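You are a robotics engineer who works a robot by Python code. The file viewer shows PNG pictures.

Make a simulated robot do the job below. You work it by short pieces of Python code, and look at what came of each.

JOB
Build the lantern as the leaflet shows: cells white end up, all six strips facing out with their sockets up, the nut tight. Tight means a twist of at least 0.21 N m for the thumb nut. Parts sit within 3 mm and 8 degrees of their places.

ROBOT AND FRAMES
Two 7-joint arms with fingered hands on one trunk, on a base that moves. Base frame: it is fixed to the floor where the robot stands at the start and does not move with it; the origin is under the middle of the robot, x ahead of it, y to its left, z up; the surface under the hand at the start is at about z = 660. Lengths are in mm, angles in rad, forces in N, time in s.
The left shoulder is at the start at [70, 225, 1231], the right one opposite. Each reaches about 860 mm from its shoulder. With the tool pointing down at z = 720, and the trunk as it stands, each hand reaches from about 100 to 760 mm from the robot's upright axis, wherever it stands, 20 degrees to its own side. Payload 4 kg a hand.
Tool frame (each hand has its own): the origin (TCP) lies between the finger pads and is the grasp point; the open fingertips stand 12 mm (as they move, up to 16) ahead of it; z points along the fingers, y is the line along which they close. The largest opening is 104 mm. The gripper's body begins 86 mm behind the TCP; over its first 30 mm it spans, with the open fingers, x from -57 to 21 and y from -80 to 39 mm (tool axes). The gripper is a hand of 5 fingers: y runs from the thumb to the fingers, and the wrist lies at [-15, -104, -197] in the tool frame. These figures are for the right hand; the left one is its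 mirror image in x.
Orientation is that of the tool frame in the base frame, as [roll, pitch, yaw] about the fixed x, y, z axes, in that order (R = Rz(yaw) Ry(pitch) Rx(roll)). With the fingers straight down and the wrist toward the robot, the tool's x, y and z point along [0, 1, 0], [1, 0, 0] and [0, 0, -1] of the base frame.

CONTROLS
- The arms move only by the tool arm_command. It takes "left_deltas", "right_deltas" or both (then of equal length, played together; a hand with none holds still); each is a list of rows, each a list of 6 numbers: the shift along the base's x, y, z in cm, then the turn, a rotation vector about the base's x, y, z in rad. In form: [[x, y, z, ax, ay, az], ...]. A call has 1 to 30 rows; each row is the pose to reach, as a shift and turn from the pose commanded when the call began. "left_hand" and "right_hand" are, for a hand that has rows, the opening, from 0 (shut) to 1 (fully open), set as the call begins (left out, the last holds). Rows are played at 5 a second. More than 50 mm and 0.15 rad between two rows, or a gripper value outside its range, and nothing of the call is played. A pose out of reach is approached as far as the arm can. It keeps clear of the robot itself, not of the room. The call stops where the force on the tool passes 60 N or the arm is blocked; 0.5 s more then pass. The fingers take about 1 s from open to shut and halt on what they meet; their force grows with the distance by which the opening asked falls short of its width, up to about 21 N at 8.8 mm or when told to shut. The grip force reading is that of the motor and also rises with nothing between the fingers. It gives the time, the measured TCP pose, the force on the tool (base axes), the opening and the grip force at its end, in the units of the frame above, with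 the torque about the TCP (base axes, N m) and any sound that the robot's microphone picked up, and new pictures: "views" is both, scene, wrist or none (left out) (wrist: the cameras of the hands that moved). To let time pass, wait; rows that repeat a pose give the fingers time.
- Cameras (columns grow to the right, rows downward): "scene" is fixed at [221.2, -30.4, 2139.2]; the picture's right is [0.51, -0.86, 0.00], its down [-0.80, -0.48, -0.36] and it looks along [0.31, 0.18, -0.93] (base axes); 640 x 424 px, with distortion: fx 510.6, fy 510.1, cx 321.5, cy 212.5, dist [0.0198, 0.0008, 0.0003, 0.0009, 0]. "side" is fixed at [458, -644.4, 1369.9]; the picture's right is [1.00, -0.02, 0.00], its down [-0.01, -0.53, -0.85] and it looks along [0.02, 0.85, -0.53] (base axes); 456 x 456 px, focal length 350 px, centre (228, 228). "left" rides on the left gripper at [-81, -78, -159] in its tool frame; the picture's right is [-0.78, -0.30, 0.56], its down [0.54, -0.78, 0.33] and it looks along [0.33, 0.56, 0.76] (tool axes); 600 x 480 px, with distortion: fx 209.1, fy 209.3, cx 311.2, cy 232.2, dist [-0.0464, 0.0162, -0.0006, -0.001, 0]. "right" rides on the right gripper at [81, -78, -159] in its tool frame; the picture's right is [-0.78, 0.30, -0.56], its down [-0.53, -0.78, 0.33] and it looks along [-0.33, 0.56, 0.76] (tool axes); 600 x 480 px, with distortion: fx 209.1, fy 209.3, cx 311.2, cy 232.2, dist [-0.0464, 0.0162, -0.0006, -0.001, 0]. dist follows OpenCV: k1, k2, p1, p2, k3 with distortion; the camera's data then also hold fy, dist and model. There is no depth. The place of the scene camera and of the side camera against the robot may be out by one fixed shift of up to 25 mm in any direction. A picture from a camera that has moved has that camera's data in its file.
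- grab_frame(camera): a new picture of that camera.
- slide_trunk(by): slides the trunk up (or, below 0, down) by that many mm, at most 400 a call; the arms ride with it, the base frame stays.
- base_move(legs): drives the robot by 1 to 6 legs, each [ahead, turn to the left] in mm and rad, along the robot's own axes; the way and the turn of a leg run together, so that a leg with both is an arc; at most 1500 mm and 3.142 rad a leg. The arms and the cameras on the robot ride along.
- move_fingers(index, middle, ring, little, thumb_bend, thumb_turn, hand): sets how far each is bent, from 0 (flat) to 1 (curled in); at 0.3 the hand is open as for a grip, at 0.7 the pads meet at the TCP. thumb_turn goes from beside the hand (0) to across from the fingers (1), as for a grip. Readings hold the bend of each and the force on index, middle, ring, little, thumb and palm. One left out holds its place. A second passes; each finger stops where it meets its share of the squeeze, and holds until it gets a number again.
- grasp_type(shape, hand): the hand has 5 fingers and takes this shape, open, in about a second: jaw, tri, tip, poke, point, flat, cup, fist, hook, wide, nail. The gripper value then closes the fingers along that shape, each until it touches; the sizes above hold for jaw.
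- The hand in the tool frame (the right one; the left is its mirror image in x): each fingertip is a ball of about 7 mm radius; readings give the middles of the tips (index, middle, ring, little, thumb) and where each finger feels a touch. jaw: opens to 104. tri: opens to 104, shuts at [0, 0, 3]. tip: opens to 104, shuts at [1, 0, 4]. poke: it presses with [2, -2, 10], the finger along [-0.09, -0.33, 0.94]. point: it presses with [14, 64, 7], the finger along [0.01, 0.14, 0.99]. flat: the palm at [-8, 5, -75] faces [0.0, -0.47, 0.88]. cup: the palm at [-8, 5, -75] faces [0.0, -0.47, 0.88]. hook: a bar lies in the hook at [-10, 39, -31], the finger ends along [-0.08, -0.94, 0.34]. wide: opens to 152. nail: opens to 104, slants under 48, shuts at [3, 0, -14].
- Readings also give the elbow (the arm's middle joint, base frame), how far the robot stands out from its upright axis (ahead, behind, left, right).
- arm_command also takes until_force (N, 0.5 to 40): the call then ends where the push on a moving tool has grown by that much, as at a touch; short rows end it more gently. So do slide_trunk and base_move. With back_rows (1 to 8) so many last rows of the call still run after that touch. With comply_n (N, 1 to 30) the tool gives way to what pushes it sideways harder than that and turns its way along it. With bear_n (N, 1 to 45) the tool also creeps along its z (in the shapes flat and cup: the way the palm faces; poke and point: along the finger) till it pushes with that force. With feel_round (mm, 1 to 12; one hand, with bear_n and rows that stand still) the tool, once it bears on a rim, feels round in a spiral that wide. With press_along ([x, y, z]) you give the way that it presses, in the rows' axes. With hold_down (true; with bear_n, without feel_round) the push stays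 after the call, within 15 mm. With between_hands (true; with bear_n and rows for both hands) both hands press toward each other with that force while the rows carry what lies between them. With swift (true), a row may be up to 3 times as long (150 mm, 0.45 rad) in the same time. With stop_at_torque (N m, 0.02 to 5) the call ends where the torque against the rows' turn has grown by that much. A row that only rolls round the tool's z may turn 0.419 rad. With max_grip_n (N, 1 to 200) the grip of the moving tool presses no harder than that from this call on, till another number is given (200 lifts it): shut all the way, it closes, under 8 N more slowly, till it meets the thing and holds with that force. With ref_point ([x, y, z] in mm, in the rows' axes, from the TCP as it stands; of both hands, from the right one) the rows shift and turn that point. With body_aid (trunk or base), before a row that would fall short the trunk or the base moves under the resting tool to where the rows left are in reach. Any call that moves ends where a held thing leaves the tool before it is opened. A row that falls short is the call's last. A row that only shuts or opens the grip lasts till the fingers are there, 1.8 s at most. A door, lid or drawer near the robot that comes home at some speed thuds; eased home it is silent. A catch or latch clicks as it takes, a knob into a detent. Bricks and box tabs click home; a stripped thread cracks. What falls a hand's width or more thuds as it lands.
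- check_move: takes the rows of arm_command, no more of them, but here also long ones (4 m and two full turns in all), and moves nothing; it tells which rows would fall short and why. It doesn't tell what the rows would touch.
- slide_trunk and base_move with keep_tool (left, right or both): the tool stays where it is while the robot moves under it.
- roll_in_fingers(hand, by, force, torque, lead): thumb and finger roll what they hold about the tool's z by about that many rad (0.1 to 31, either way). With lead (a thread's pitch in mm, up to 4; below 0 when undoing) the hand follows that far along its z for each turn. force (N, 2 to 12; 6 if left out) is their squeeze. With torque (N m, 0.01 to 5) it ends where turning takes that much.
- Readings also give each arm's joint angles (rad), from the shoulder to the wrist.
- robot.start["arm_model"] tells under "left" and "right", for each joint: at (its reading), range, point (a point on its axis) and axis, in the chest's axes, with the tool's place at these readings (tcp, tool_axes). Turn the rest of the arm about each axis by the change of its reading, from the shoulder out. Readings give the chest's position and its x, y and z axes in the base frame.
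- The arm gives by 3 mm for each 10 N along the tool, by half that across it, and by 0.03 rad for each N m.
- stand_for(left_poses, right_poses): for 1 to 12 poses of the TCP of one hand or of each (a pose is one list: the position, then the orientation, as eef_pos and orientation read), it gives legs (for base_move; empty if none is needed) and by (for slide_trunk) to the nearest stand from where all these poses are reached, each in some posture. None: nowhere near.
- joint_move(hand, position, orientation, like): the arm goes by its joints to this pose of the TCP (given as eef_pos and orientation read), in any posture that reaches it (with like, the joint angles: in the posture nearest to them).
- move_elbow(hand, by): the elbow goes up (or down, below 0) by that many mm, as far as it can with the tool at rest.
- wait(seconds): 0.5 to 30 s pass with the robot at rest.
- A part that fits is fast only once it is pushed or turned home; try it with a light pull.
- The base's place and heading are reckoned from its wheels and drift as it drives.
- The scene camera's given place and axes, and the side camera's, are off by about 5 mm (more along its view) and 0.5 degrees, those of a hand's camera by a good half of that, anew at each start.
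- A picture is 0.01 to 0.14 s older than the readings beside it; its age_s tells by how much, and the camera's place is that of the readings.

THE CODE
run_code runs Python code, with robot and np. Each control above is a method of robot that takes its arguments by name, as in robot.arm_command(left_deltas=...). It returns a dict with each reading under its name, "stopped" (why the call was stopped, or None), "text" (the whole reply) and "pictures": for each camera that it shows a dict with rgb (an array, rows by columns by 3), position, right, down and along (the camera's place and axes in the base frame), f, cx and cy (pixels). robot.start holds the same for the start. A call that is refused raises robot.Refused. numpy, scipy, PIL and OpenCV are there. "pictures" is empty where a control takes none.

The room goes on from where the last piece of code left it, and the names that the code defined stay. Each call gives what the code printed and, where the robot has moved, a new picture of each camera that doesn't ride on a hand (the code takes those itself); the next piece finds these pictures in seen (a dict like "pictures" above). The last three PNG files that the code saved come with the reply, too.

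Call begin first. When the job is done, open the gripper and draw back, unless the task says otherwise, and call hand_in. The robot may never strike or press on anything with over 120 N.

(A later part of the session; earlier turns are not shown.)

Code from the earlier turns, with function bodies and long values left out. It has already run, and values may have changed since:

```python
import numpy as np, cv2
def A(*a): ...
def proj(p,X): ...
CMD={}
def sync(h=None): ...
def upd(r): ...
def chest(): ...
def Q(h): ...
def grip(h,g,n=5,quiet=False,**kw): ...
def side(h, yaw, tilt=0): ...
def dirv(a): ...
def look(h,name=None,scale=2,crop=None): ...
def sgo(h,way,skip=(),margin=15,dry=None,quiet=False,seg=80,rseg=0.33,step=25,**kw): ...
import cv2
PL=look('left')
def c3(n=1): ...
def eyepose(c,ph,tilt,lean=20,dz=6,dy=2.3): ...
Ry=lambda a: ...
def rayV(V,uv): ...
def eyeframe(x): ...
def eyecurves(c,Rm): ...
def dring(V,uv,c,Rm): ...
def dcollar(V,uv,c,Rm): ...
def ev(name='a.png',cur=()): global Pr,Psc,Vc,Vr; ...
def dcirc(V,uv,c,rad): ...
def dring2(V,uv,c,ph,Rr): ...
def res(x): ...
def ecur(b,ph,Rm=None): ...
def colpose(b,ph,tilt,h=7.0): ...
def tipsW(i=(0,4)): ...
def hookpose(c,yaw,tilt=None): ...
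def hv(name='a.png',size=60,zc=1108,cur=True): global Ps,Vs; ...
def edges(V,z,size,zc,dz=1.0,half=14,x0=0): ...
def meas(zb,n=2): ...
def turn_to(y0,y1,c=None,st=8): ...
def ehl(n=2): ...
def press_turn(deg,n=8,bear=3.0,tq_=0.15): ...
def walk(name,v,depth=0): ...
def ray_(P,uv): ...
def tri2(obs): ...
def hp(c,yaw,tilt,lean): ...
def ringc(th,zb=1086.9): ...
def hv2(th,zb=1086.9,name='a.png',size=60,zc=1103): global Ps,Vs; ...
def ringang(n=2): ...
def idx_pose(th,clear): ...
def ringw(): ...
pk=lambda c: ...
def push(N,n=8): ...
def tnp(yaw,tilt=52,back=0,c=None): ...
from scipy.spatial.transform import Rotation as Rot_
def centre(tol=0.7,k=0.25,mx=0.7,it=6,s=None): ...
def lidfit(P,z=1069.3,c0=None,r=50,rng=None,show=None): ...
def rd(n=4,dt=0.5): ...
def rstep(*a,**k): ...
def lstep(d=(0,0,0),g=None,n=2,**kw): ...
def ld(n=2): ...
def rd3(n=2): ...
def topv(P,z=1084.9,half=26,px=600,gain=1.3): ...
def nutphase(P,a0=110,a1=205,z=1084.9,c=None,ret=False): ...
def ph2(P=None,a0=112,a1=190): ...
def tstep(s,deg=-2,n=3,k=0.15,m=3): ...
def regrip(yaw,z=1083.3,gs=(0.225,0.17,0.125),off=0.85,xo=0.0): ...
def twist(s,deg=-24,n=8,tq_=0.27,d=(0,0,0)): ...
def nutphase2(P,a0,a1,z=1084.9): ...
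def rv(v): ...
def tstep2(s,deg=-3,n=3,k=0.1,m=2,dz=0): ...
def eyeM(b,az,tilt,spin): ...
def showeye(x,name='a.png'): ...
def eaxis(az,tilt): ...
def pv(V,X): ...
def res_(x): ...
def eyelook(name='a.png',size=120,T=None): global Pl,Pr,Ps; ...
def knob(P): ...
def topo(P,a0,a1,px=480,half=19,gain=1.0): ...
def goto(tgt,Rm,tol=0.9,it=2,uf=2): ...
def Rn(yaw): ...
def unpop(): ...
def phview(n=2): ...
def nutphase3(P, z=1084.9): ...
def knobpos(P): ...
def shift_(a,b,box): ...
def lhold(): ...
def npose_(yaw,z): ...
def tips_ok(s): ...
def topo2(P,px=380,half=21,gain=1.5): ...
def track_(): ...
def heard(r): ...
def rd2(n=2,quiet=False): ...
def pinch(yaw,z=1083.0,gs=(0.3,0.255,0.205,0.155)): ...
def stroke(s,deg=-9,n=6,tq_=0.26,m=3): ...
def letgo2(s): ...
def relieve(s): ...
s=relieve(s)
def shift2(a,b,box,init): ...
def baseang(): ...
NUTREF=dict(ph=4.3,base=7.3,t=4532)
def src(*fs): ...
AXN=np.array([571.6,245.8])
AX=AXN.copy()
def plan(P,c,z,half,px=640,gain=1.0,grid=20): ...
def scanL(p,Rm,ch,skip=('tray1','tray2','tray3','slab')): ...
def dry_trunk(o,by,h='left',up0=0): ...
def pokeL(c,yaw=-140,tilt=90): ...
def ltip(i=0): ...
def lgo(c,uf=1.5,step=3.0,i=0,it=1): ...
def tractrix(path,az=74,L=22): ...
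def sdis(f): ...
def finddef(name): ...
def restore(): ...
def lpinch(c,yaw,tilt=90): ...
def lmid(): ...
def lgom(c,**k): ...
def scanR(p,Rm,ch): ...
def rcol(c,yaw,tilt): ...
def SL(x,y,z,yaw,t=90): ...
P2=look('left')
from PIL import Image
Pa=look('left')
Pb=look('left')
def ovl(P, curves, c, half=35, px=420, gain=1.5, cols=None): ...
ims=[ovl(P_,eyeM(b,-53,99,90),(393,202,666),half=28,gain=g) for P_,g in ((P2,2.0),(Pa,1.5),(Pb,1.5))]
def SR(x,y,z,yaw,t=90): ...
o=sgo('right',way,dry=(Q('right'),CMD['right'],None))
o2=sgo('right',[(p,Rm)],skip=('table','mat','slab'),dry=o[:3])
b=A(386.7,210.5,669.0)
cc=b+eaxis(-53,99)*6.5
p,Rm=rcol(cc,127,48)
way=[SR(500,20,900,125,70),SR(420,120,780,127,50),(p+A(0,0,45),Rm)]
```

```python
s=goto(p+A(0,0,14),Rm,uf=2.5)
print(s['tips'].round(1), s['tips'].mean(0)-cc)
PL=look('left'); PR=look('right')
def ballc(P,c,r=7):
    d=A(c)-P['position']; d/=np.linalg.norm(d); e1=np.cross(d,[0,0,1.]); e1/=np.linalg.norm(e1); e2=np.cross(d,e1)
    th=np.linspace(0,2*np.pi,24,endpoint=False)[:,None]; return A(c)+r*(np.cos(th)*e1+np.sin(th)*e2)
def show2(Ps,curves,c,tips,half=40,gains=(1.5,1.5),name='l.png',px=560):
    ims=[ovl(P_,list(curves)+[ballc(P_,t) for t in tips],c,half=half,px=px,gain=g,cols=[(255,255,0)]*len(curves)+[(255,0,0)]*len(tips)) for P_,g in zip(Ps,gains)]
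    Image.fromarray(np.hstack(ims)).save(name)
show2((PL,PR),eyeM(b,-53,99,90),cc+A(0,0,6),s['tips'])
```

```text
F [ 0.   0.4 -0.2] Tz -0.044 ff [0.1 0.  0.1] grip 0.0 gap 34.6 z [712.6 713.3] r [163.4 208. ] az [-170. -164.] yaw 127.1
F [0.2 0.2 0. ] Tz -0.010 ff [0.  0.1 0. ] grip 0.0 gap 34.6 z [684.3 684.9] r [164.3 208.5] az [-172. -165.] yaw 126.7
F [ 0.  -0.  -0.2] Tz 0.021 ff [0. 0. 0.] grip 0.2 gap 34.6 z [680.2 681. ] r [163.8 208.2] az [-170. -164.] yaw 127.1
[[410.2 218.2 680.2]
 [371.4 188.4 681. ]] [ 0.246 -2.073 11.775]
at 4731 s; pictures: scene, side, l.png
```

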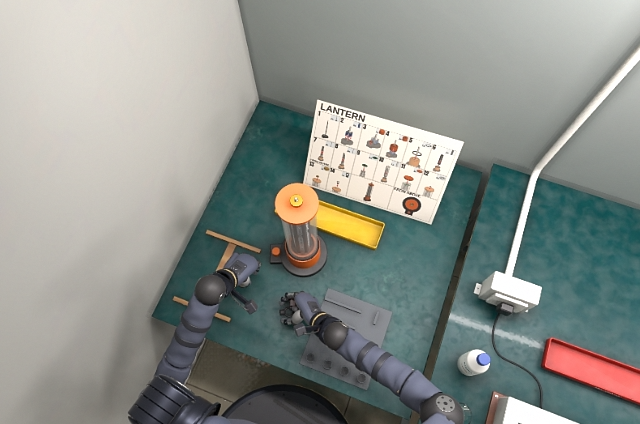

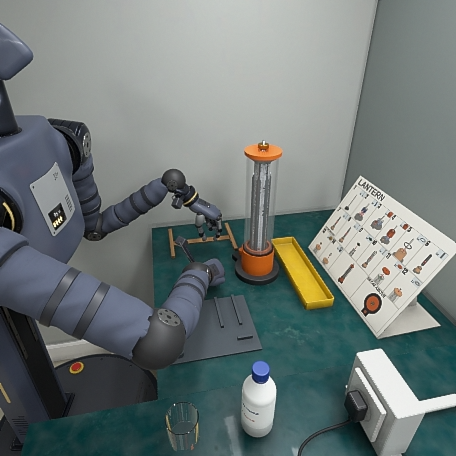

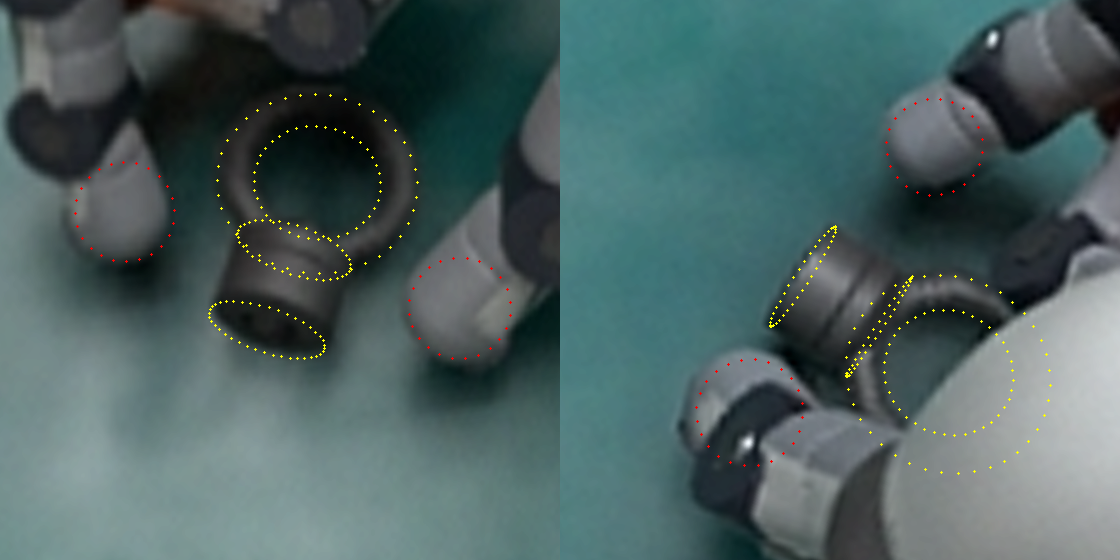

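```python
def tipsto(c,Rm,uf=2.5,it=2,tol=0.5):
    for k in range(it):
        s=rd2(1,quiet=True); e=A(c)-s['tips'].mean(0)
        if np.linalg.norm(e)<tol: break
        n=max(2,int(np.ceil(np.linalg.norm(e)/3))+1)
        w=Rot_.from_matrix(Rm@s['R'].T).as_rotvec()
        if np.linalg.norm(w)<0.01: w=w*0
        rows=[[*map(float,e/10*min(1,(i+1)/(n-1))),*map(float,w*min(1,(i+1)/(n-1)))] for i in range(n)]
        r=robot.arm_command(right_deltas=rows,until_force=uf); upd(r); heard(r)
        if r['stopped']: print(r['stopped']); break
    s=rd2(1,quiet=True); print('mid',s['tips'].mean(0).round(1),'err',(s['tips'].mean(0)-A(c)).round(1),'F',s['F'].round(1),'ff',s['ff'][[0,4]].round(1)); return s
s=tipsto(cc+A(0,0,2),Rm,it=1)
r=robot.arm_command(right_deltas=[[0]*6]*3,right_hand=0.24); upd(r)
s=tipsto(cc,Rm,it=2)
PL=look('left'); PR=look('right')
show2((PL,PR),eyeM(b,-53,99,90),cc+A(0,0,2),s['tips'],half=32)
print(s['tips'].round(1))
```

```text
mid [389.3 205.2 670.8] err [-1.3 -0.2 -0. ] F [ 0.2 -0.3  0.5] ff [0. 0.]
stopped in row 2 (right hand): the held thing left the tool; the commanded pose is now the measured one
mid [389.4 205.5 670.3] err [-1.1  0.2  1.5] F [-0.1  0.2 -0. ] ff [0. 0.]
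[[404.3 218.  669.4]
 [374.6 193.  671.2]]
at 4737 s; pictures: scene, side, l.png
```

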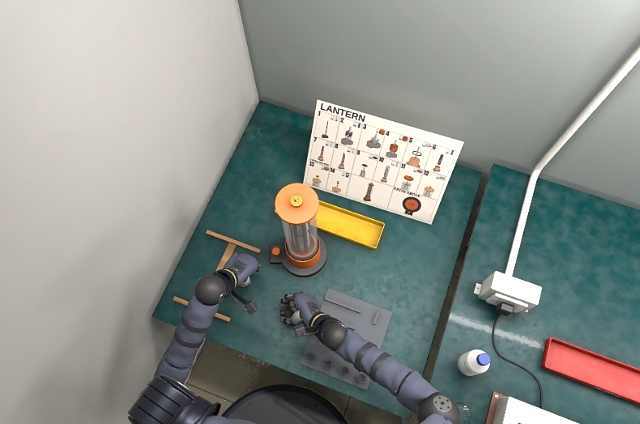

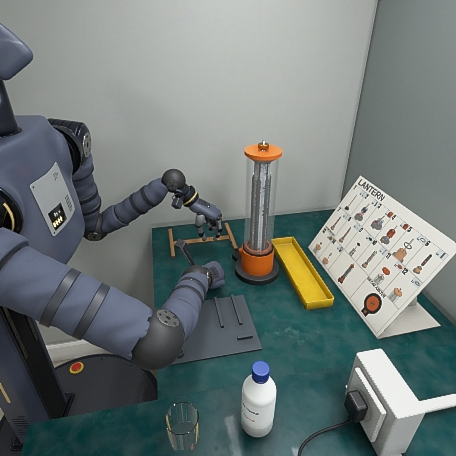

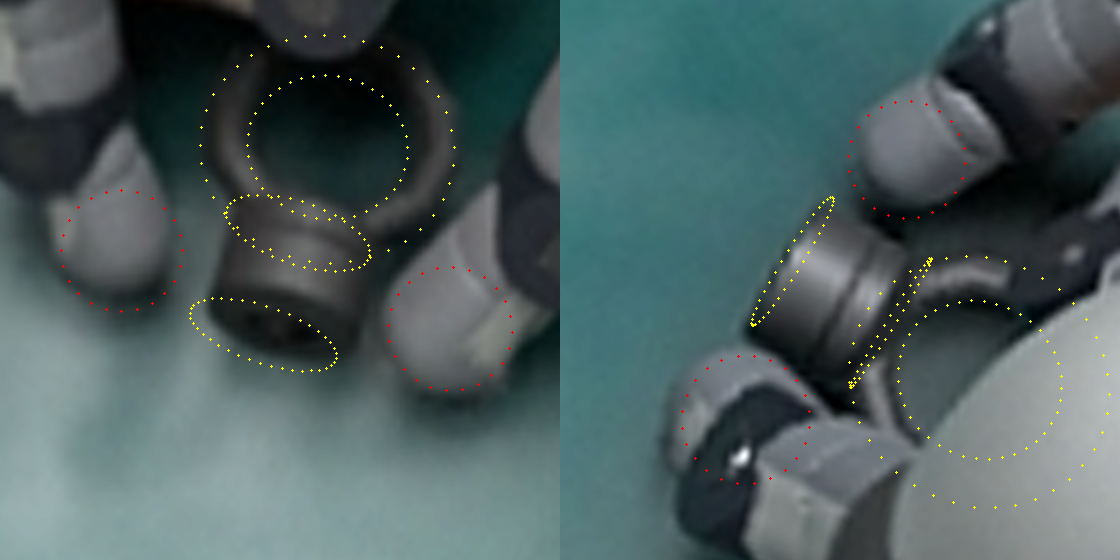

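```python
cc=A(390.2,203.7,668.5)
s=tipsto(cc,Rm,it=2)
r=robot.arm_command(right_deltas=[[0]*6]*7,right_hand=0.12,max_grip_n=5); upd(r); print(r['stopped'])
s=rd2(2); print(s['tips'].round(1), s['r']['right_touch'])
PL=look('left'); PR=look('right')
m=s['tips'].mean(0); b=m-eaxis(-52,99)*6.5
show2((PL,PR),eyeM(b,-52,99,90),m+A(0,0,2),s['tips'],half=32)
```

```text
mid [391.8 204.1 668.9] err [1.6 0.4 0.4] F [-0.5  0.6  2.7] ff [0.1 3.2]
None
F [ 0.2 -0.2  2.6] Tz 0.056 ff [5.6 0.  5.6] grip 4.6 gap 16.2 z [667.7 669. ] r [169.7 196.2] az [-169. -165.] yaw 127.0
[[404.9 214.  667.7]
 [381.9 195.5 669. ]] [[-1.2, 11.3, 5.8], None, None, None, [-0.1, -9.8, 4.5]]
at 4743 s; pictures: scene, side, l.png
```

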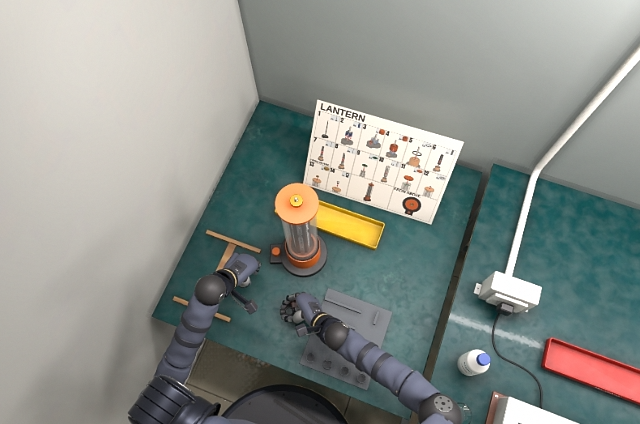

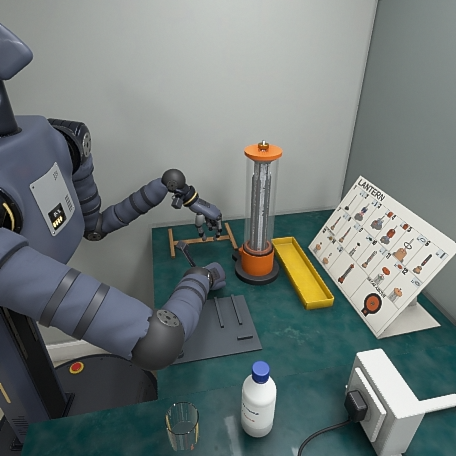

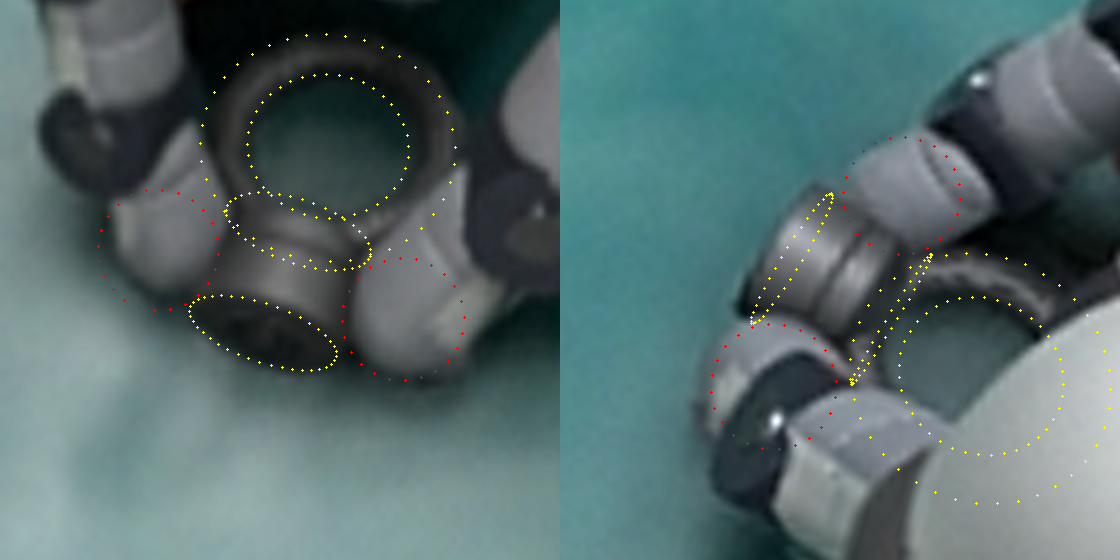

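```python
def rup(d,n=6,**kw):
    d=A(d); rows=[[*map(float,d/10*min(1,(i+1)/(n-1))),0,0,0] for i in range(n)]
    r=robot.arm_command(right_deltas=rows,**kw); upd(r); heard(r)
    if r['stopped']: print('STOP',r['stopped'])
    return r
rup((0,0,20),n=7); s=rd2(2); sync('right')
PL=look('left'); PR=look('right')
m=s['tips'].mean(0); b=m-eaxis(-52,99)*6.5
show2((PL,PR),eyeM(b,-52,99,90),m+A(0,0,2),s['tips'],half=32)
print(s['tips'].round(1), s['r']['right_touch'])
```

```text
F [-0.1 -0.  -0.2] Tz -0.012 ff [2.7 0.  2.7] grip 2.6 gap 15.7 z [686.5 687.7] r [168.7 195.1] az [-169. -165.] yaw 127.3
[[406.  213.7 686.5]
 [382.9 196.1 687.7]] [[-0.2, 10.2, 4.5], None, None, None, [0.9, -8.4, 3.4]]
at 4746 s; pictures: scene, side, l.png
```

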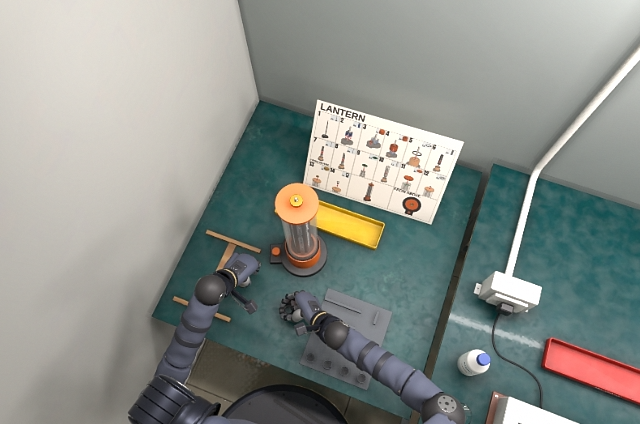

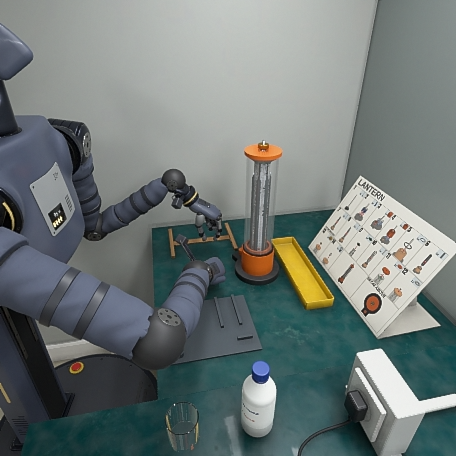

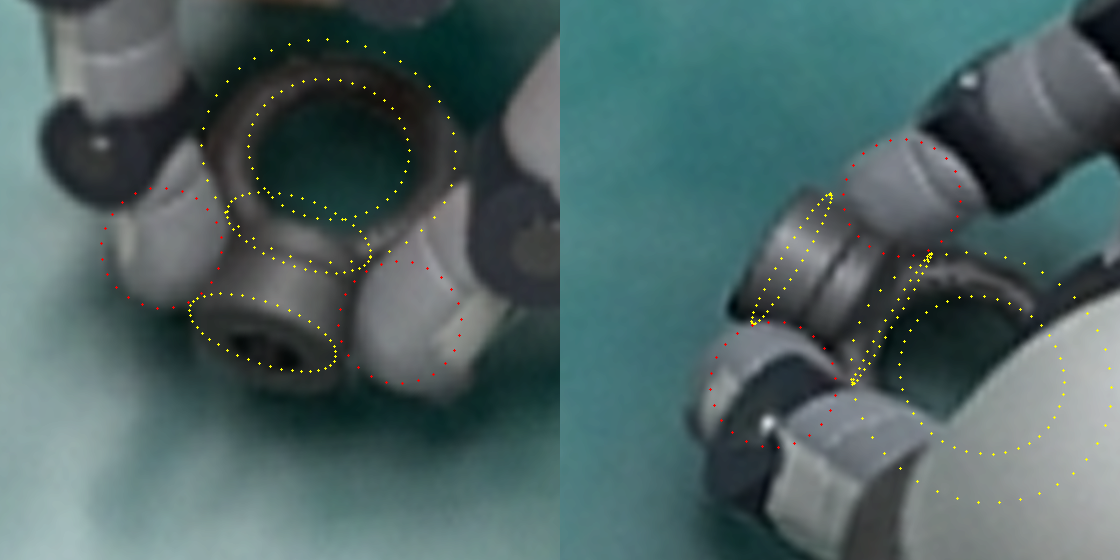

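```python
robot.wait(seconds=3)
s=rd2(1)
PL=look('left'); PR=look('right')
m=s['tips'].mean(0)
b=m-eaxis(-52,118)*9
show2((PL,PR),eyeM(b,-52,118,90),m+A(0,0,2),s['tips'],half=32)
```

```text
F [-0.2  0.7 -0.2] Tz -0.194 ff [2.8 0.  2.7] grip 3.3 gap 15.7 z [686.5 687.7] r [168.8 195.2] az [-169. -165.] yaw 127.3
at 4749 s; pictures: scene, side, l.png
```

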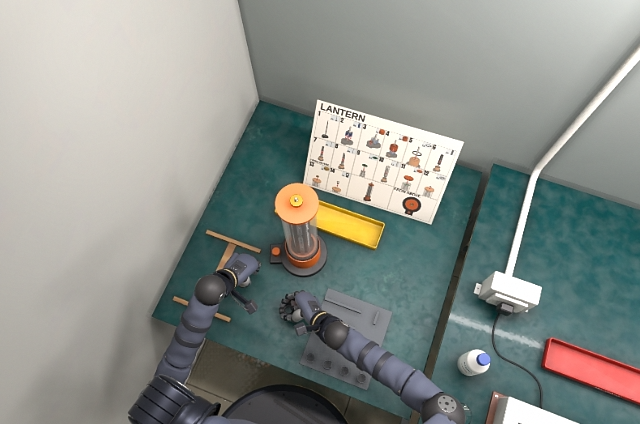

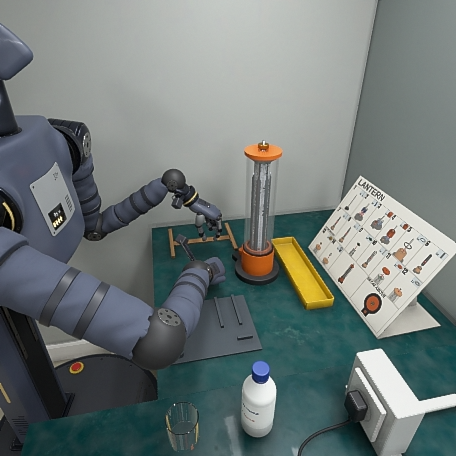

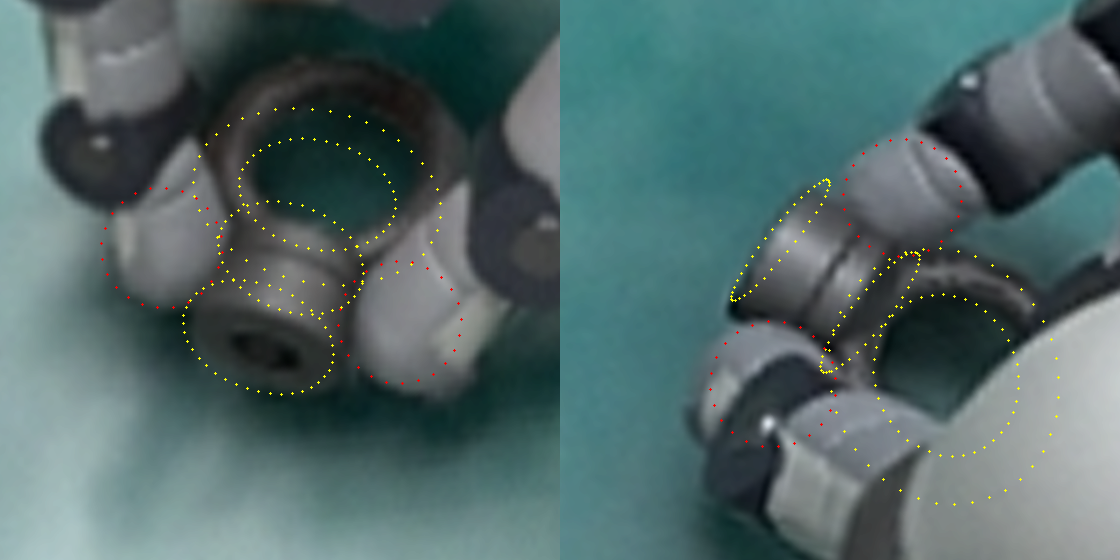

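```python
sync('right')
for xy,yw,tl in (((590,50),115,135),((590,50),115,140),((600,30),112,140),((590,70),122,140),((500,170),150,138),((600,0),110,142)):
    print(xy,yw,tl)
    way=[SR(400,195,720,127,50),SR(450,130,730,127,70),SR(xy[0]-20,xy[1]+20,725,yw+3,100),SR(*xy,705,yw,tl)]
    o=sgo('right',way,dry=(Q('right'),CMD['right'],None),seg=50,rseg=0.25)
    o=sgo('right',[SR(*xy,673,yw,tl)],dry=o[:3],skip=('table','mat'))
```

```text
(590, 50) 115 135
dry [590.  50. 705.] (25.9, 'mat') 0 elbow moves [25, -28] [ 1.42 -0.28 -2.26  1.11  0.73 -1.32  1.16] elbow [ 377. -120. 1039.] arm/body 81 187
dry [590.  50. 673.] (-1.9, 'slab') 0 elbow moves [] [ 1.33 -0.31 -2.3   1.01  0.7  -1.28  1.16] elbow [ 368. -111. 1014.] arm/body 81 178
(590, 50) 115 140
dry [590.  50. 705.] (25.9, 'mat') 0.0 elbow moves [25, -44] [ 1.34 -0.29 -2.21  1.06  0.63 -1.4   1.07] elbow [ 370. -115. 1017.] arm/body 77 181
dry [590.  50. 673.] (-1.6, 'slab') 0 elbow moves [] [ 1.26 -0.32 -2.25  0.94  0.6  -1.35  1.08] elbow [ 359. -106.  993.] arm/body 77 169
(600, 30) 112 140
dry [600.  30. 705.] (25.9, 'mat') 0.0 elbow moves [25, -44] [ 1.34 -0.26 -2.2   1.04  0.63 -1.41  1.07] elbow [ 373. -124. 1016.] arm/body 74 184
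dry [600.  30. 673.] (-1.6, 'slab') 0 elbow moves [] [ 1.26 -0.29 -2.23  0.93  0.61 -1.36  1.08] elbow [ 362. -115.  992.] arm/body 74 172
(590, 70) 122 140
dry [590.  70. 705.] (26.8, 'mat') 0.0 elbow moves [25, -16] [ 1.41 -0.34 -2.33  1.09  0.69 -1.29  1.11] elbow [ 369. -101. 1038.] arm/body 84 180
dry [590.  70. 673.] (-1.6, 'slab') 0.0 elbow moves [] [ 1.3  -0.34 -2.31  0.99  0.6  -1.27  1.09] elbow [ 360. -100. 1003.] arm/body 84 171
(500, 170) 150 138
dry [500. 170. 705.] (-1.2, 'lid') 0.0 elbow moves [25] [ 1.39 -0.34 -2.25  1.38  0.38 -1.22  1.04] elbow [ 368. -100. 1032.] arm/body 121 159
dry [500. 170. 673.] (-1.7, 'slab') 0 elbow moves [] [ 1.29 -0.34 -2.26  1.29  0.31 -1.2   1.02] elbow [ 359. -100. 1001.] arm/body 104 159
(600, 0) 110 142
dry [600.   0. 705.] (25.2, 'mat') 0 elbow moves [25, -27] [ 1.4  -0.24 -2.3   1.1   0.71 -1.42  1.14] elbow [ 379. -131. 1031.] arm/body 88 189
dry [600.   0. 673.] (-1.5, 'slab') 0 elbow moves [] [ 1.31 -0.27 -2.33  0.99  0.68 -1.37  1.15] elbow [ 369. -122. 1005.] arm/body 88 180
at 4749 s; pictures: none, as the robot has not moved
```

```python
xy,yw,tl=(600,30),112,140
way=[SR(400,195,720,127,50),SR(450,130,730,127,70),SR(xy[0]-20,xy[1]+20,725,yw+3,100),SR(*xy,705,yw,tl)]
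for w in way:
    sgo('right',[w],seg=50,rseg=0.25,step=15,quiet=True)
    s=rd2(1)
    if min(s['ff'][[0,4]])<1: print('weak'); break
PR=look('right'); m=s['tips'].mean(0)
ax_=(yw+180,14)
b=m-eaxis(*ax_)*9
show2((PR,look('side')),eyeM(b,*ax_,90),m+A(0,0,6),s['tips'],half=36,gains=(1.6,1.2))
```

```text
F [-0.2 -0.2  0.2] Tz 0.027 ff [2.7 0.1 2.7] grip 3.1 gap 15.8 z [717.4 718.7] r [168.8 195.8] az [-166. -162.] yaw 126.9
F [-0.3  0.   0.2] Tz -0.047 ff [2.6 0.  2.8] grip 3.0 gap 15.8 z [726.9 728. ] r [155.  183.8] az [-137. -138.] yaw 126.9
F [ 0.3 -0.4 -0.3] Tz 0.074 ff [2.7 0.1 2.7] grip 3.3 gap 15.8 z [722.3 723. ] r [191.7 202. ] az [-83. -91.] yaw 115.1
F [0.  0.3 0. ] Tz 0.019 ff [2.5 0.  2.6] grip 3.3 gap 15.8 z [702. 702.] r [217.3 223.3] az [-79. -86.] yaw 111.7
at 4762 s; pictures: scene, side, l.png
```

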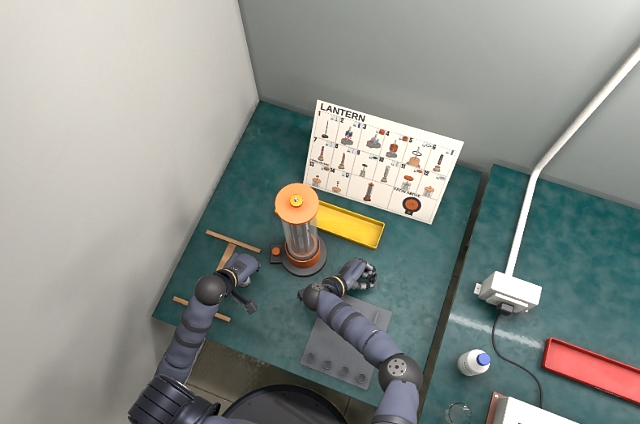

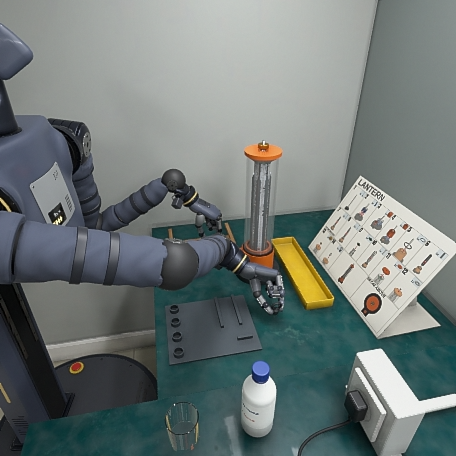

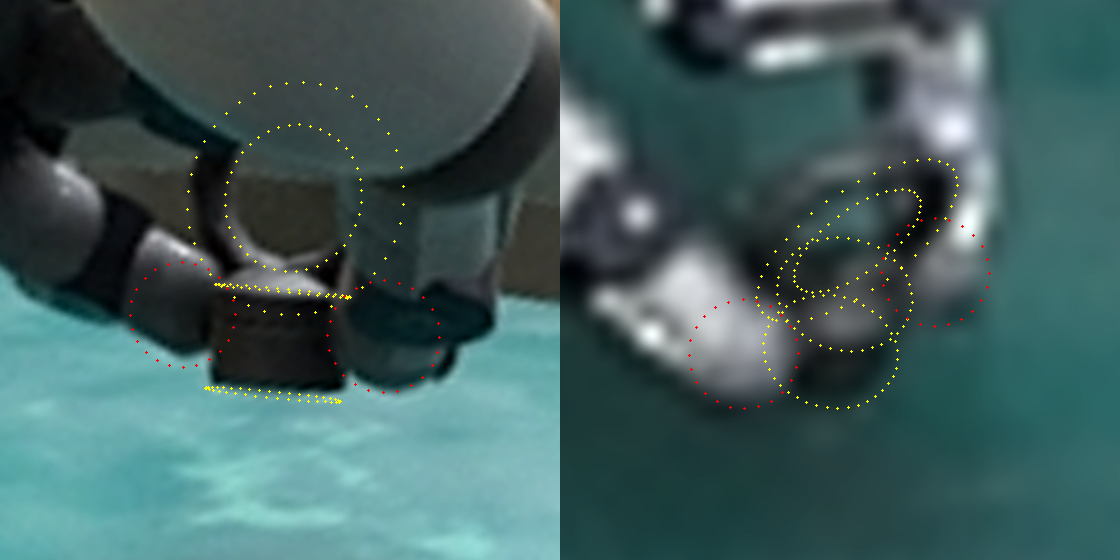

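```python
rup((0,0,-26),n=9); s=rd2(1)
rup((0,0,-10),n=14,until_force=2.2); s=rd2(2)
PR0=look('right')
m0=s['tips'].mean(0); print(m0)
show2((PR0,),eyeM(A(m0[0],m0[1],660),0,0,22),m0+A(0,0,6),s['tips'],half=36,gains=(1.6,))
```

```text
F [ 0.4 -0.  -0.2] Tz 0.068 ff [2.7 0.  2.6] grip 2.9 gap 15.8 z [678.4 678.4] r [218.4 224.5] az [-79. -86.] yaw 111.8
F [-0.1  0.5  2.5] Tz -0.025 ff [3.8 0.  4.2] grip 3.2 gap 13.2 z [668.6 668.3] r [217.2 223.8] az [-79. -86.] yaw 111.7
[599.523  27.458 668.467]
at 4769 s; pictures: scene, side, l.png
```

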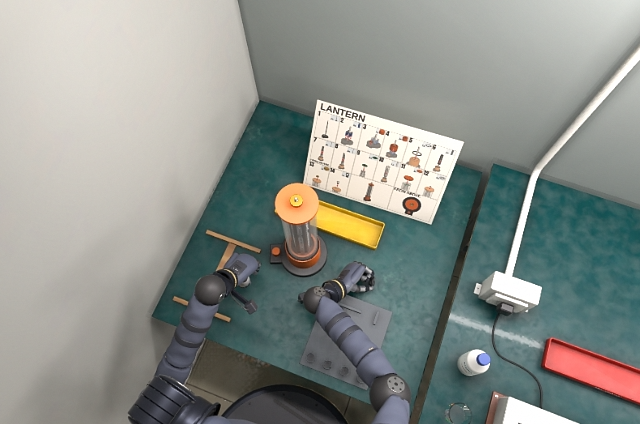

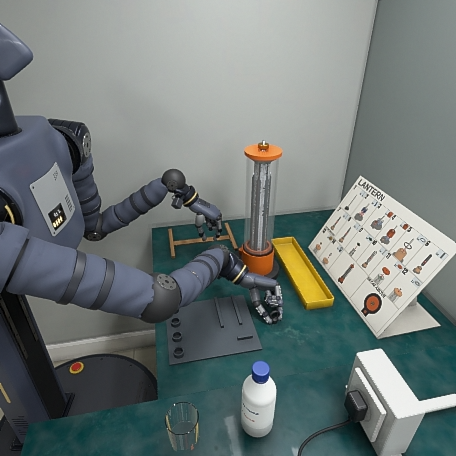

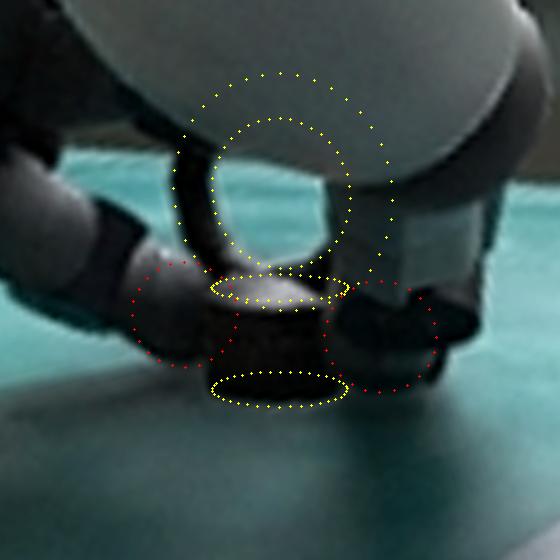

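```python
r=robot.arm_command(right_deltas=[[0]*6]*4,right_hand=0.22); upd(r); heard(r)
r=robot.arm_command(right_deltas=[[0]*6]*5,right_hand=0.48,max_grip_n=200); upd(r); heard(r)
PR1=look('right'); s1=rd2(1)
rup(np.r_[dirv(112)[:2]*12,14],n=5)
rup((0,0,50),n=7)
s=rd2(1); sync('right')
PR=look('right')
EB=A(m0[0],m0[1],660)
show2((PR1,PR),eyeM(EB,0,0,22),EB+A(0,0,18),[],half=36,gains=(1.6,1.6))
```

```text
F [-0.4  0.2  0.6] Tz -0.072 ff [0.  0.1 0.7] grip 0.0 gap 49.6 z [668.3 669.3] r [215.5 230.3] az [-75. -90.] yaw 111.8
F [ 0.4  0.4 -0.1] Tz 0.102 ff [0.1 0.1 0.1] grip 0.1 gap 49.8 z [732.5 732.2] r [203.5 218.9] az [-75. -92.] yaw 111.7
at 4776 s; pictures: scene, side, l.png
```

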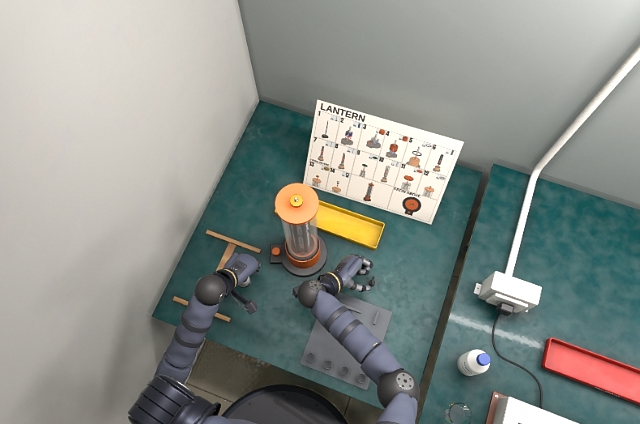

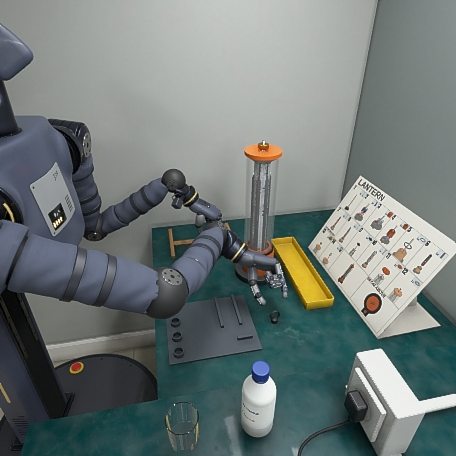

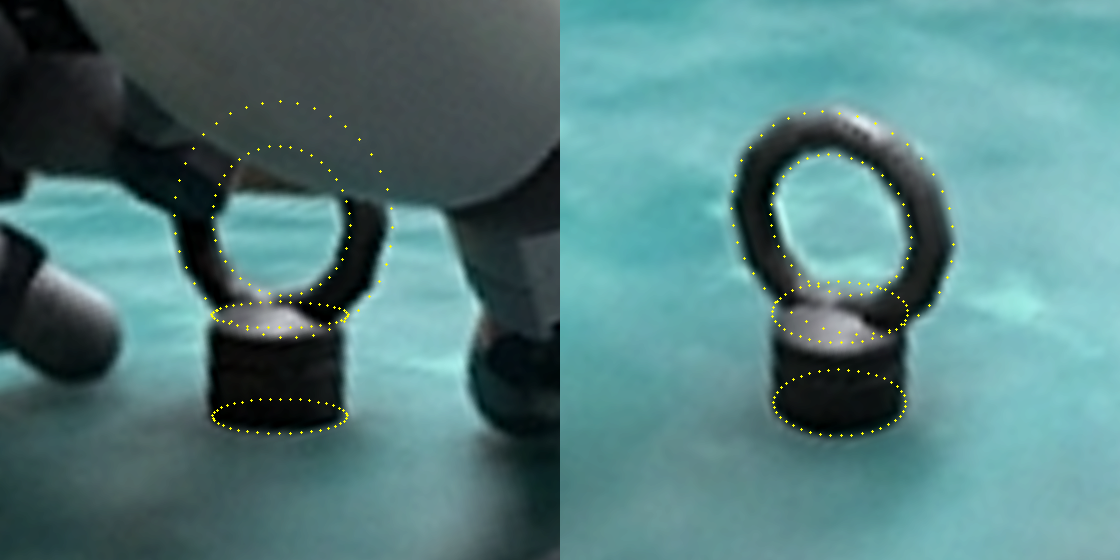

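```python
EB=A(599.5,27.5,660)
print(NUTREF, AXN, AX)
```

```text
{'ph': 4.3, 'base': 7.3, 't': 4532} [571.6 245.8] [571.6 245.8]
at 4776 s; pictures: none, as the robot has not moved
```

```python
sync('right')
sgo('right',[SR(600,20,790,115,115),SR(580,-20,880,122,90)],seg=60,rseg=0.25)
r=upd(robot.slide_trunk(by=1187-chest()[0][2])); print(r['stopped'],r['chest position'],r['left_eef_pos'],r['right_eef_pos'],r['left_elbow']); sync('left'); sync('right')
way=[SR(580,20,1100,130,90),SR(590,100,1170,140,90),SR(600,190,1160,145,90)]
o=sgo('right',way,dry=(Q('right'),CMD['right'],None))
if o[3][0]>20 and o[4]<0.01:
    sgo('right',way)
    P=phview(3); print(baseang())
    Image.fromarray(plan(P,AXN,1084.9,60,px=700,grid=0)).save('l.png')
```

```text
R t=4781 p [578.6, -20.0, 880.2] F [0.5, 0.0, -0.1] T [0.0, -0.02, -0.02] gap 49.8 grip 0.1 ff [0.1, 0.1, 0.0, 0.0, 0.0, 0.1]  
  q [ 1.229  0.464 -1.182  1.716  0.935 -1.29   0.595] elbow [358.8, -353.9, 1003.5] out [631.0, 270.0, 397.0, 429.0] chest z 1097.9 clear (np.float64(59.78452890287383), 'dev')
None [1.0, -0.6, 1187.0] [420.6, 320.4, 834.0] [578.7, -20.5, 968.9] [44.8, 332.1, 873.7]
dry [ 600.  190. 1160.] (71.0, 'rod') 0.0 elbow moves [] [ 1.69 -0.22 -1.08  0.81  1.29 -1.35  0.05] elbow [ 385. -136. 1235.] arm/body 175 194
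R t=4790 p [598.1, 191.9, 1162.1] F [-0.5, -0.5, -0.2] T [0.0, 0.0, 0.0] gap 49.9 grip 0.0 ff [0.0, 0.0, 0.0, 0.0, 0.0, 0.0]  
  q [ 1.766 -0.195 -1.244  0.812  1.471 -1.267  0.07 ] elbow [382.6, -142.9, 1257.0] out [663.0, 270.0, 396.0, 308.0] chest z 1189.2 clear (np.float64(71.55502048032719), 'rod')
R t=4791 p [573.2, 245.9, 1125.1] F [0.7, 0.2, 0.6] T [0.02, 0.01, -0.02] gap 49.9 grip 0.1 ff [0.0, 0.1, 0.1, 0.0, 0.1, 0.0]  
phase [[np.float64(571.0), np.float64(245.9), np.float64(3.5), np.float64(0.16), np.float64(0.11)], [np.float64(571.0), np.float64(245.9), np.float64(3.4), np.float64(0.14), np.float64(0.11)], [np.float64(571.0), np.float64(245.9), np.float64(3.8), np.float64(0.15), np.float64(0.11)]]
(7.3, array([ 8.15, -0.88]), 0.899)
at 4791 s; pictures: scene, side, l.png
```

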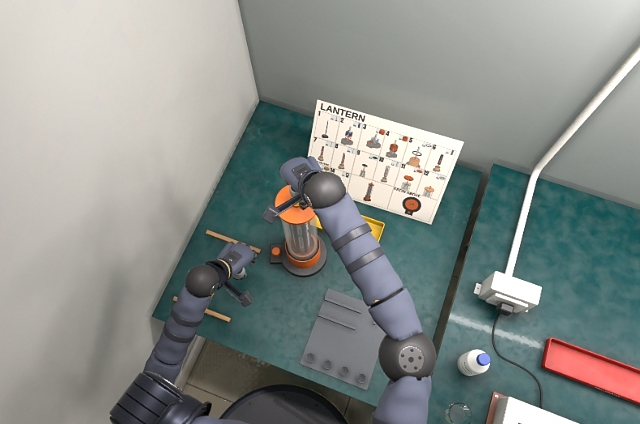

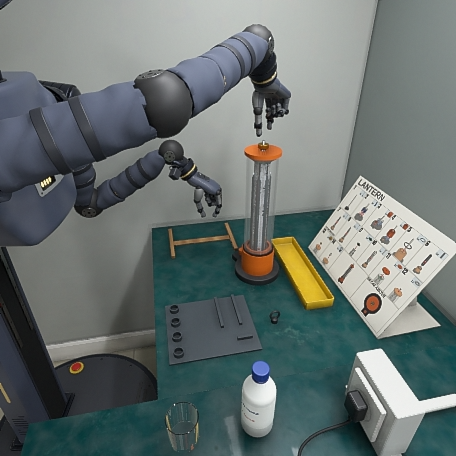

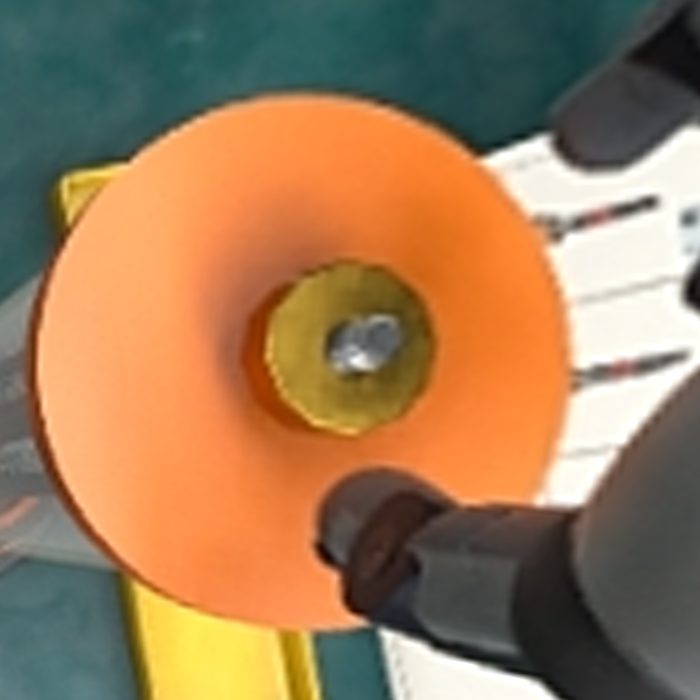

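```python
AXN[:]=[571.4,245.8]
r=robot.arm_command(right_deltas=[[0]*6]*4,right_hand=0.42,max_grip_n=200); upd(r)
s=goto([*AXN,1105],Rn(154.5),it=1)
s=pinch(154.5,gs=(0.3,0.255,0.2,0.135))
PR=look('right'); PS=look('side')
show2((PR,PS),[],A(*AXN,1080),s['tips'],half=45,gains=(1.2,1.1))
```

```text
F [-0.  0.  0.] Tz -0.010 ff [0.  0.  0.1] grip 0.0 gap 43.7 z [1120.3 1120.9] r [28.5 30. ] az [  57. -116.] yaw 150.1
F [-0.  -0.  -0.1] Tz 0.010 ff [0.1 0.1 0. ] grip 0.2 gap 43.7 z [1101.6 1101. ] r [28.4 30.2] az [  61. -111.] yaw 154.5
F [ 0.1  0.2 -0.5] Tz 0.020 ff [0.  0.  0.1] grip 0.0 gap 43.7 z [1101.6 1101. ] r [28.3 30.2] az [  60. -111.] yaw 154.5
F [ 0.1  0.1 -0.1] Tz -0.000 ff [0. 0. 0.] grip 0.0 gap 43.7 z [1080.6 1079.8] r [28.9 29.7] az [  69. -119.] yaw 154.4
F [-0.1  0.1  0. ] Tz 0.020 ff [0.  0.  0.1] grip 0.0 gap 43.7 z [1080.8 1080. ] r [29.4 29. ] az [  64. -114.] yaw 154.4
F [ 0.2  0.5 -0.2] Tz 0.050 ff [0.1 0.  0.1] grip 0.0 gap 31.6 z [1080.1 1079.5] r [22.9 22.5] az [  63. -112.] yaw 154.4
F [-0.1  0.4  0.6] Tz 0.010 ff [1.4 0.  0.9] grip 0.4 gap 24.8 z [1080.4 1080.5] r [22.8 20.8] az [  64. -114.] yaw 154.5
F [0.  0.9 0.1] Tz 0.001 ff [5.8 0.1 5.2] grip 5.1 gap 25.5 z [1080.3 1079.8] r [20.7 19.4] az [  65. -115.] yaw 154.5
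F [-0.3  1.  -0.4] Tz 0.001 ff [9.2 0.  8.4] grip 9.6 gap 25.6 z [1080.1 1080.4] r [20.8 19.3] az [  65. -119.] yaw 154.5
at 4808 s; pictures: scene, side, l.png
```

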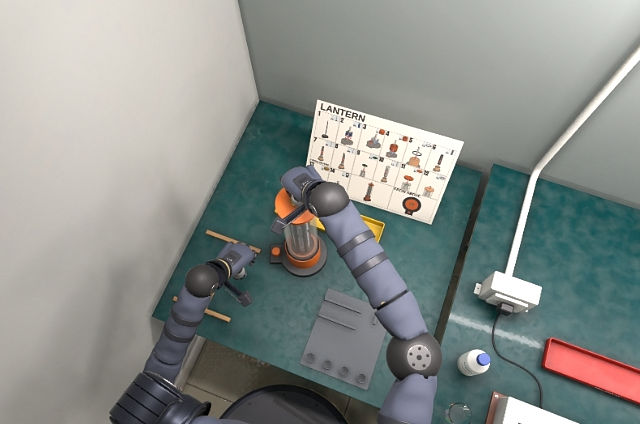

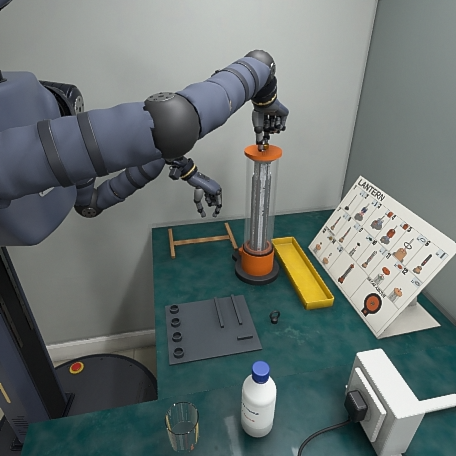

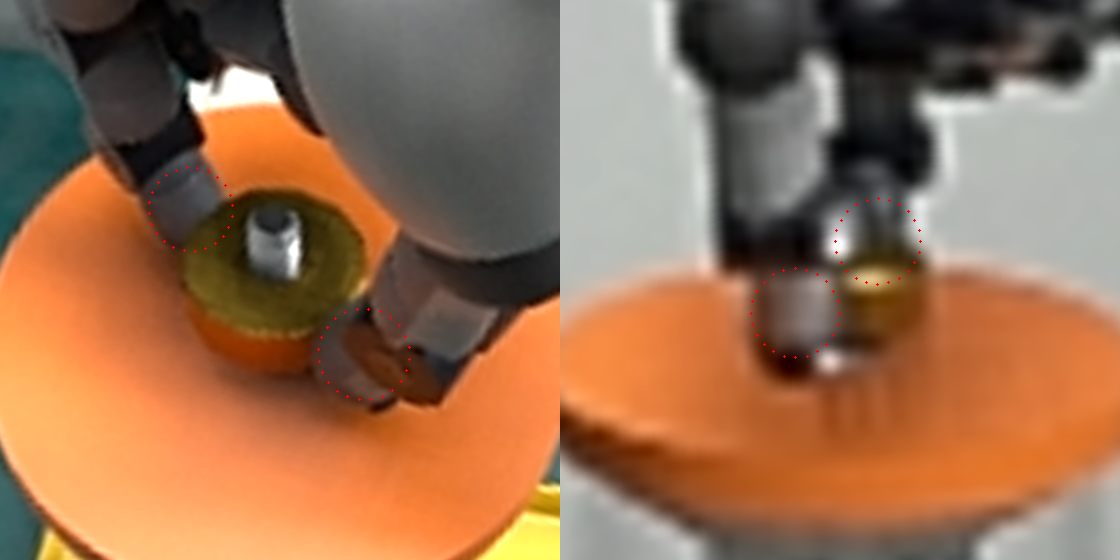

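```python
rstep(g=0.22,n=4); rstep(g=0.36,n=5); s=rd2(1)
s=pinch(153.5,z=1081.6,gs=(0.3,0.255,0.2,0.135))
print(s['r']['right_touch'],s['r']['right_fingertips'])
```

```text
F [0.3 0.  0.2] Tz -0.000 ff [0. 0. 0.] grip 0.2 gap 37.0 z [1080.7 1079.9] r [26.5 26.5] az [  63. -115.] yaw 154.5
F [ 0.4 -0.1  0.3] Tz -0.010 ff [0.  0.1 0. ] grip 0.1 gap 37.0 z [1080.7 1079.9] r [26.5 26.5] az [  63. -115.] yaw 154.5
F [ 0.1  0.2 -0. ] Tz 0.010 ff [0.  0.1 0. ] grip 0.1 gap 37.0 z [1079.  1078.4] r [25.3 27.7] az [  63. -116.] yaw 153.5
F [ 0.3  0.4 -0. ] Tz 0.020 ff [0.3 0.  0.1] grip 0.1 gap 32.6 z [1077.7 1078.5] r [23.6 24.6] az [  65. -117.] yaw 153.5
F [0.8 1.9 0.1] Tz -0.040 ff [8.  0.  5.5] grip 7.9 gap 28.9 z [1077.4 1079.2] r [20.7 19.6] az [  66. -118.] yaw 153.5
F [ 0.5  1.3 -0.1] Tz -0.041 ff [4.5 0.  3.3] grip 4.9 gap 28.0 z [1077.9 1079.2] r [21.5 19.5] az [  65. -117.] yaw 153.5
F [0.1 1.8 0.1] Tz -0.023 ff [6.3 0.  4.8] grip 6.3 gap 27.2 z [1077.1 1078.2] r [19.7 19.7] az [  69. -121.] yaw 153.5
F [0.8 1.2 0.2] Tz 0.017 ff [6.3 0.1 4.7] grip 6.8 gap 27.2 z [1077.1 1078.2] r [19.7 19.7] az [  70. -121.] yaw 153.5
F [-0.3  1.2  0.5] Tz -0.032 ff [8.2 0.  7.3] grip 9.1 gap 26.9 z [1077.2 1078.3] r [19.6 19.9] az [  70. -121.] yaw 153.5
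F [-0.9  0.3 -0.6] Tz -0.009 ff [7.6 0.1 7.9] grip 9.8 gap 26.3 z [1077.5 1078.6] r [20.  19.5] az [  70. -121.] yaw 153.5
[[-0.9, 15.1, 4.5], None, None, None, [-0.9, -14.9, 2.5]] [[0.3, 19.4, 3.9], [-9.0, -2.3, -57.9], [-24.8, -4.3, -65.1], [-36.9, -5.7, -71.4], [-0.3, -19.8, 2.0]]
at 4824 s; pictures: scene, side
```

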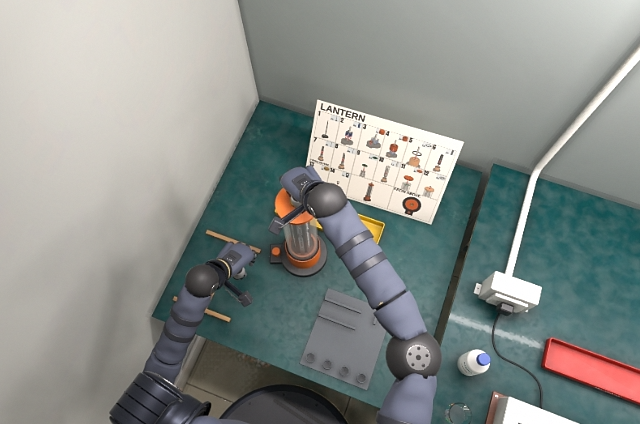

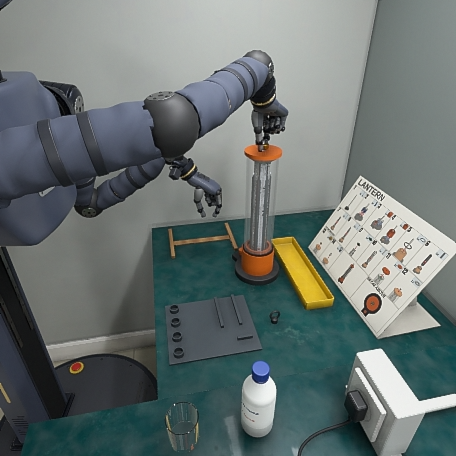

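```python
rstep(g=0.22,n=4); rstep(g=0.36,n=5); s=rd2(1)
s=tipsto(A(*AXN,1079.2)-dirv(154)*0.4,Rn(154),it=2,tol=0.4)
rstep(g=0.3,n=5); s=rd2(1)
rstep(g=0.24,n=5); s=rd2(1)
if tips_ok(s) and np.linalg.norm(s['F'][:2])<2.5:
    rstep(g=0.135,n=8); s=rd2(2)
print(s['r']['right_touch'],s['r']['right_fingertips'])
```

```text
F [0.1 0.3 0.2] Tz -0.010 ff [0.  0.1 0.1] grip 0.0 gap 37.1 z [1079.5 1079.1] r [26.9 25.3] az [  64. -115.] yaw 153.4
mid [ 571.4  245.4 1079.5] err [-0.4 -0.2  0.3] F [ 0.3 -0.1  0.1] ff [0.1 0.1]
F [0.1 0.2 0. ] Tz 0.010 ff [0.1 0.  0. ] grip 0.1 gap 29.0 z [1079.3 1078.6] r [24.1 23.9] az [  62. -118.] yaw 153.9
F [ 0.9  0.6 -0. ] Tz -0.009 ff [4.4 0.  2.8] grip 3.4 gap 25.7 z [1078.3 1077.7] r [20.9 20.2] az [  60. -114.] yaw 153.9
F [ 0.4  1.5 -0.1] Tz 0.012 ff [8.9 0.1 7.4] grip 9.1 gap 25.9 z [1078.2 1078.6] r [20.9 18.4] az [  60. -113.] yaw 153.9
[[0.2, 16.0, 4.1], None, None, None, [0.0, -13.3, 1.6]] [[-0.6, 20.7, 4.1], [-8.4, -1.3, -57.7], [-25.1, -3.2, -65.4], [-37.0, -5.9, -69.8], [0.0, -18.5, 2.7]]
at 4838 s; pictures: scene, side
```

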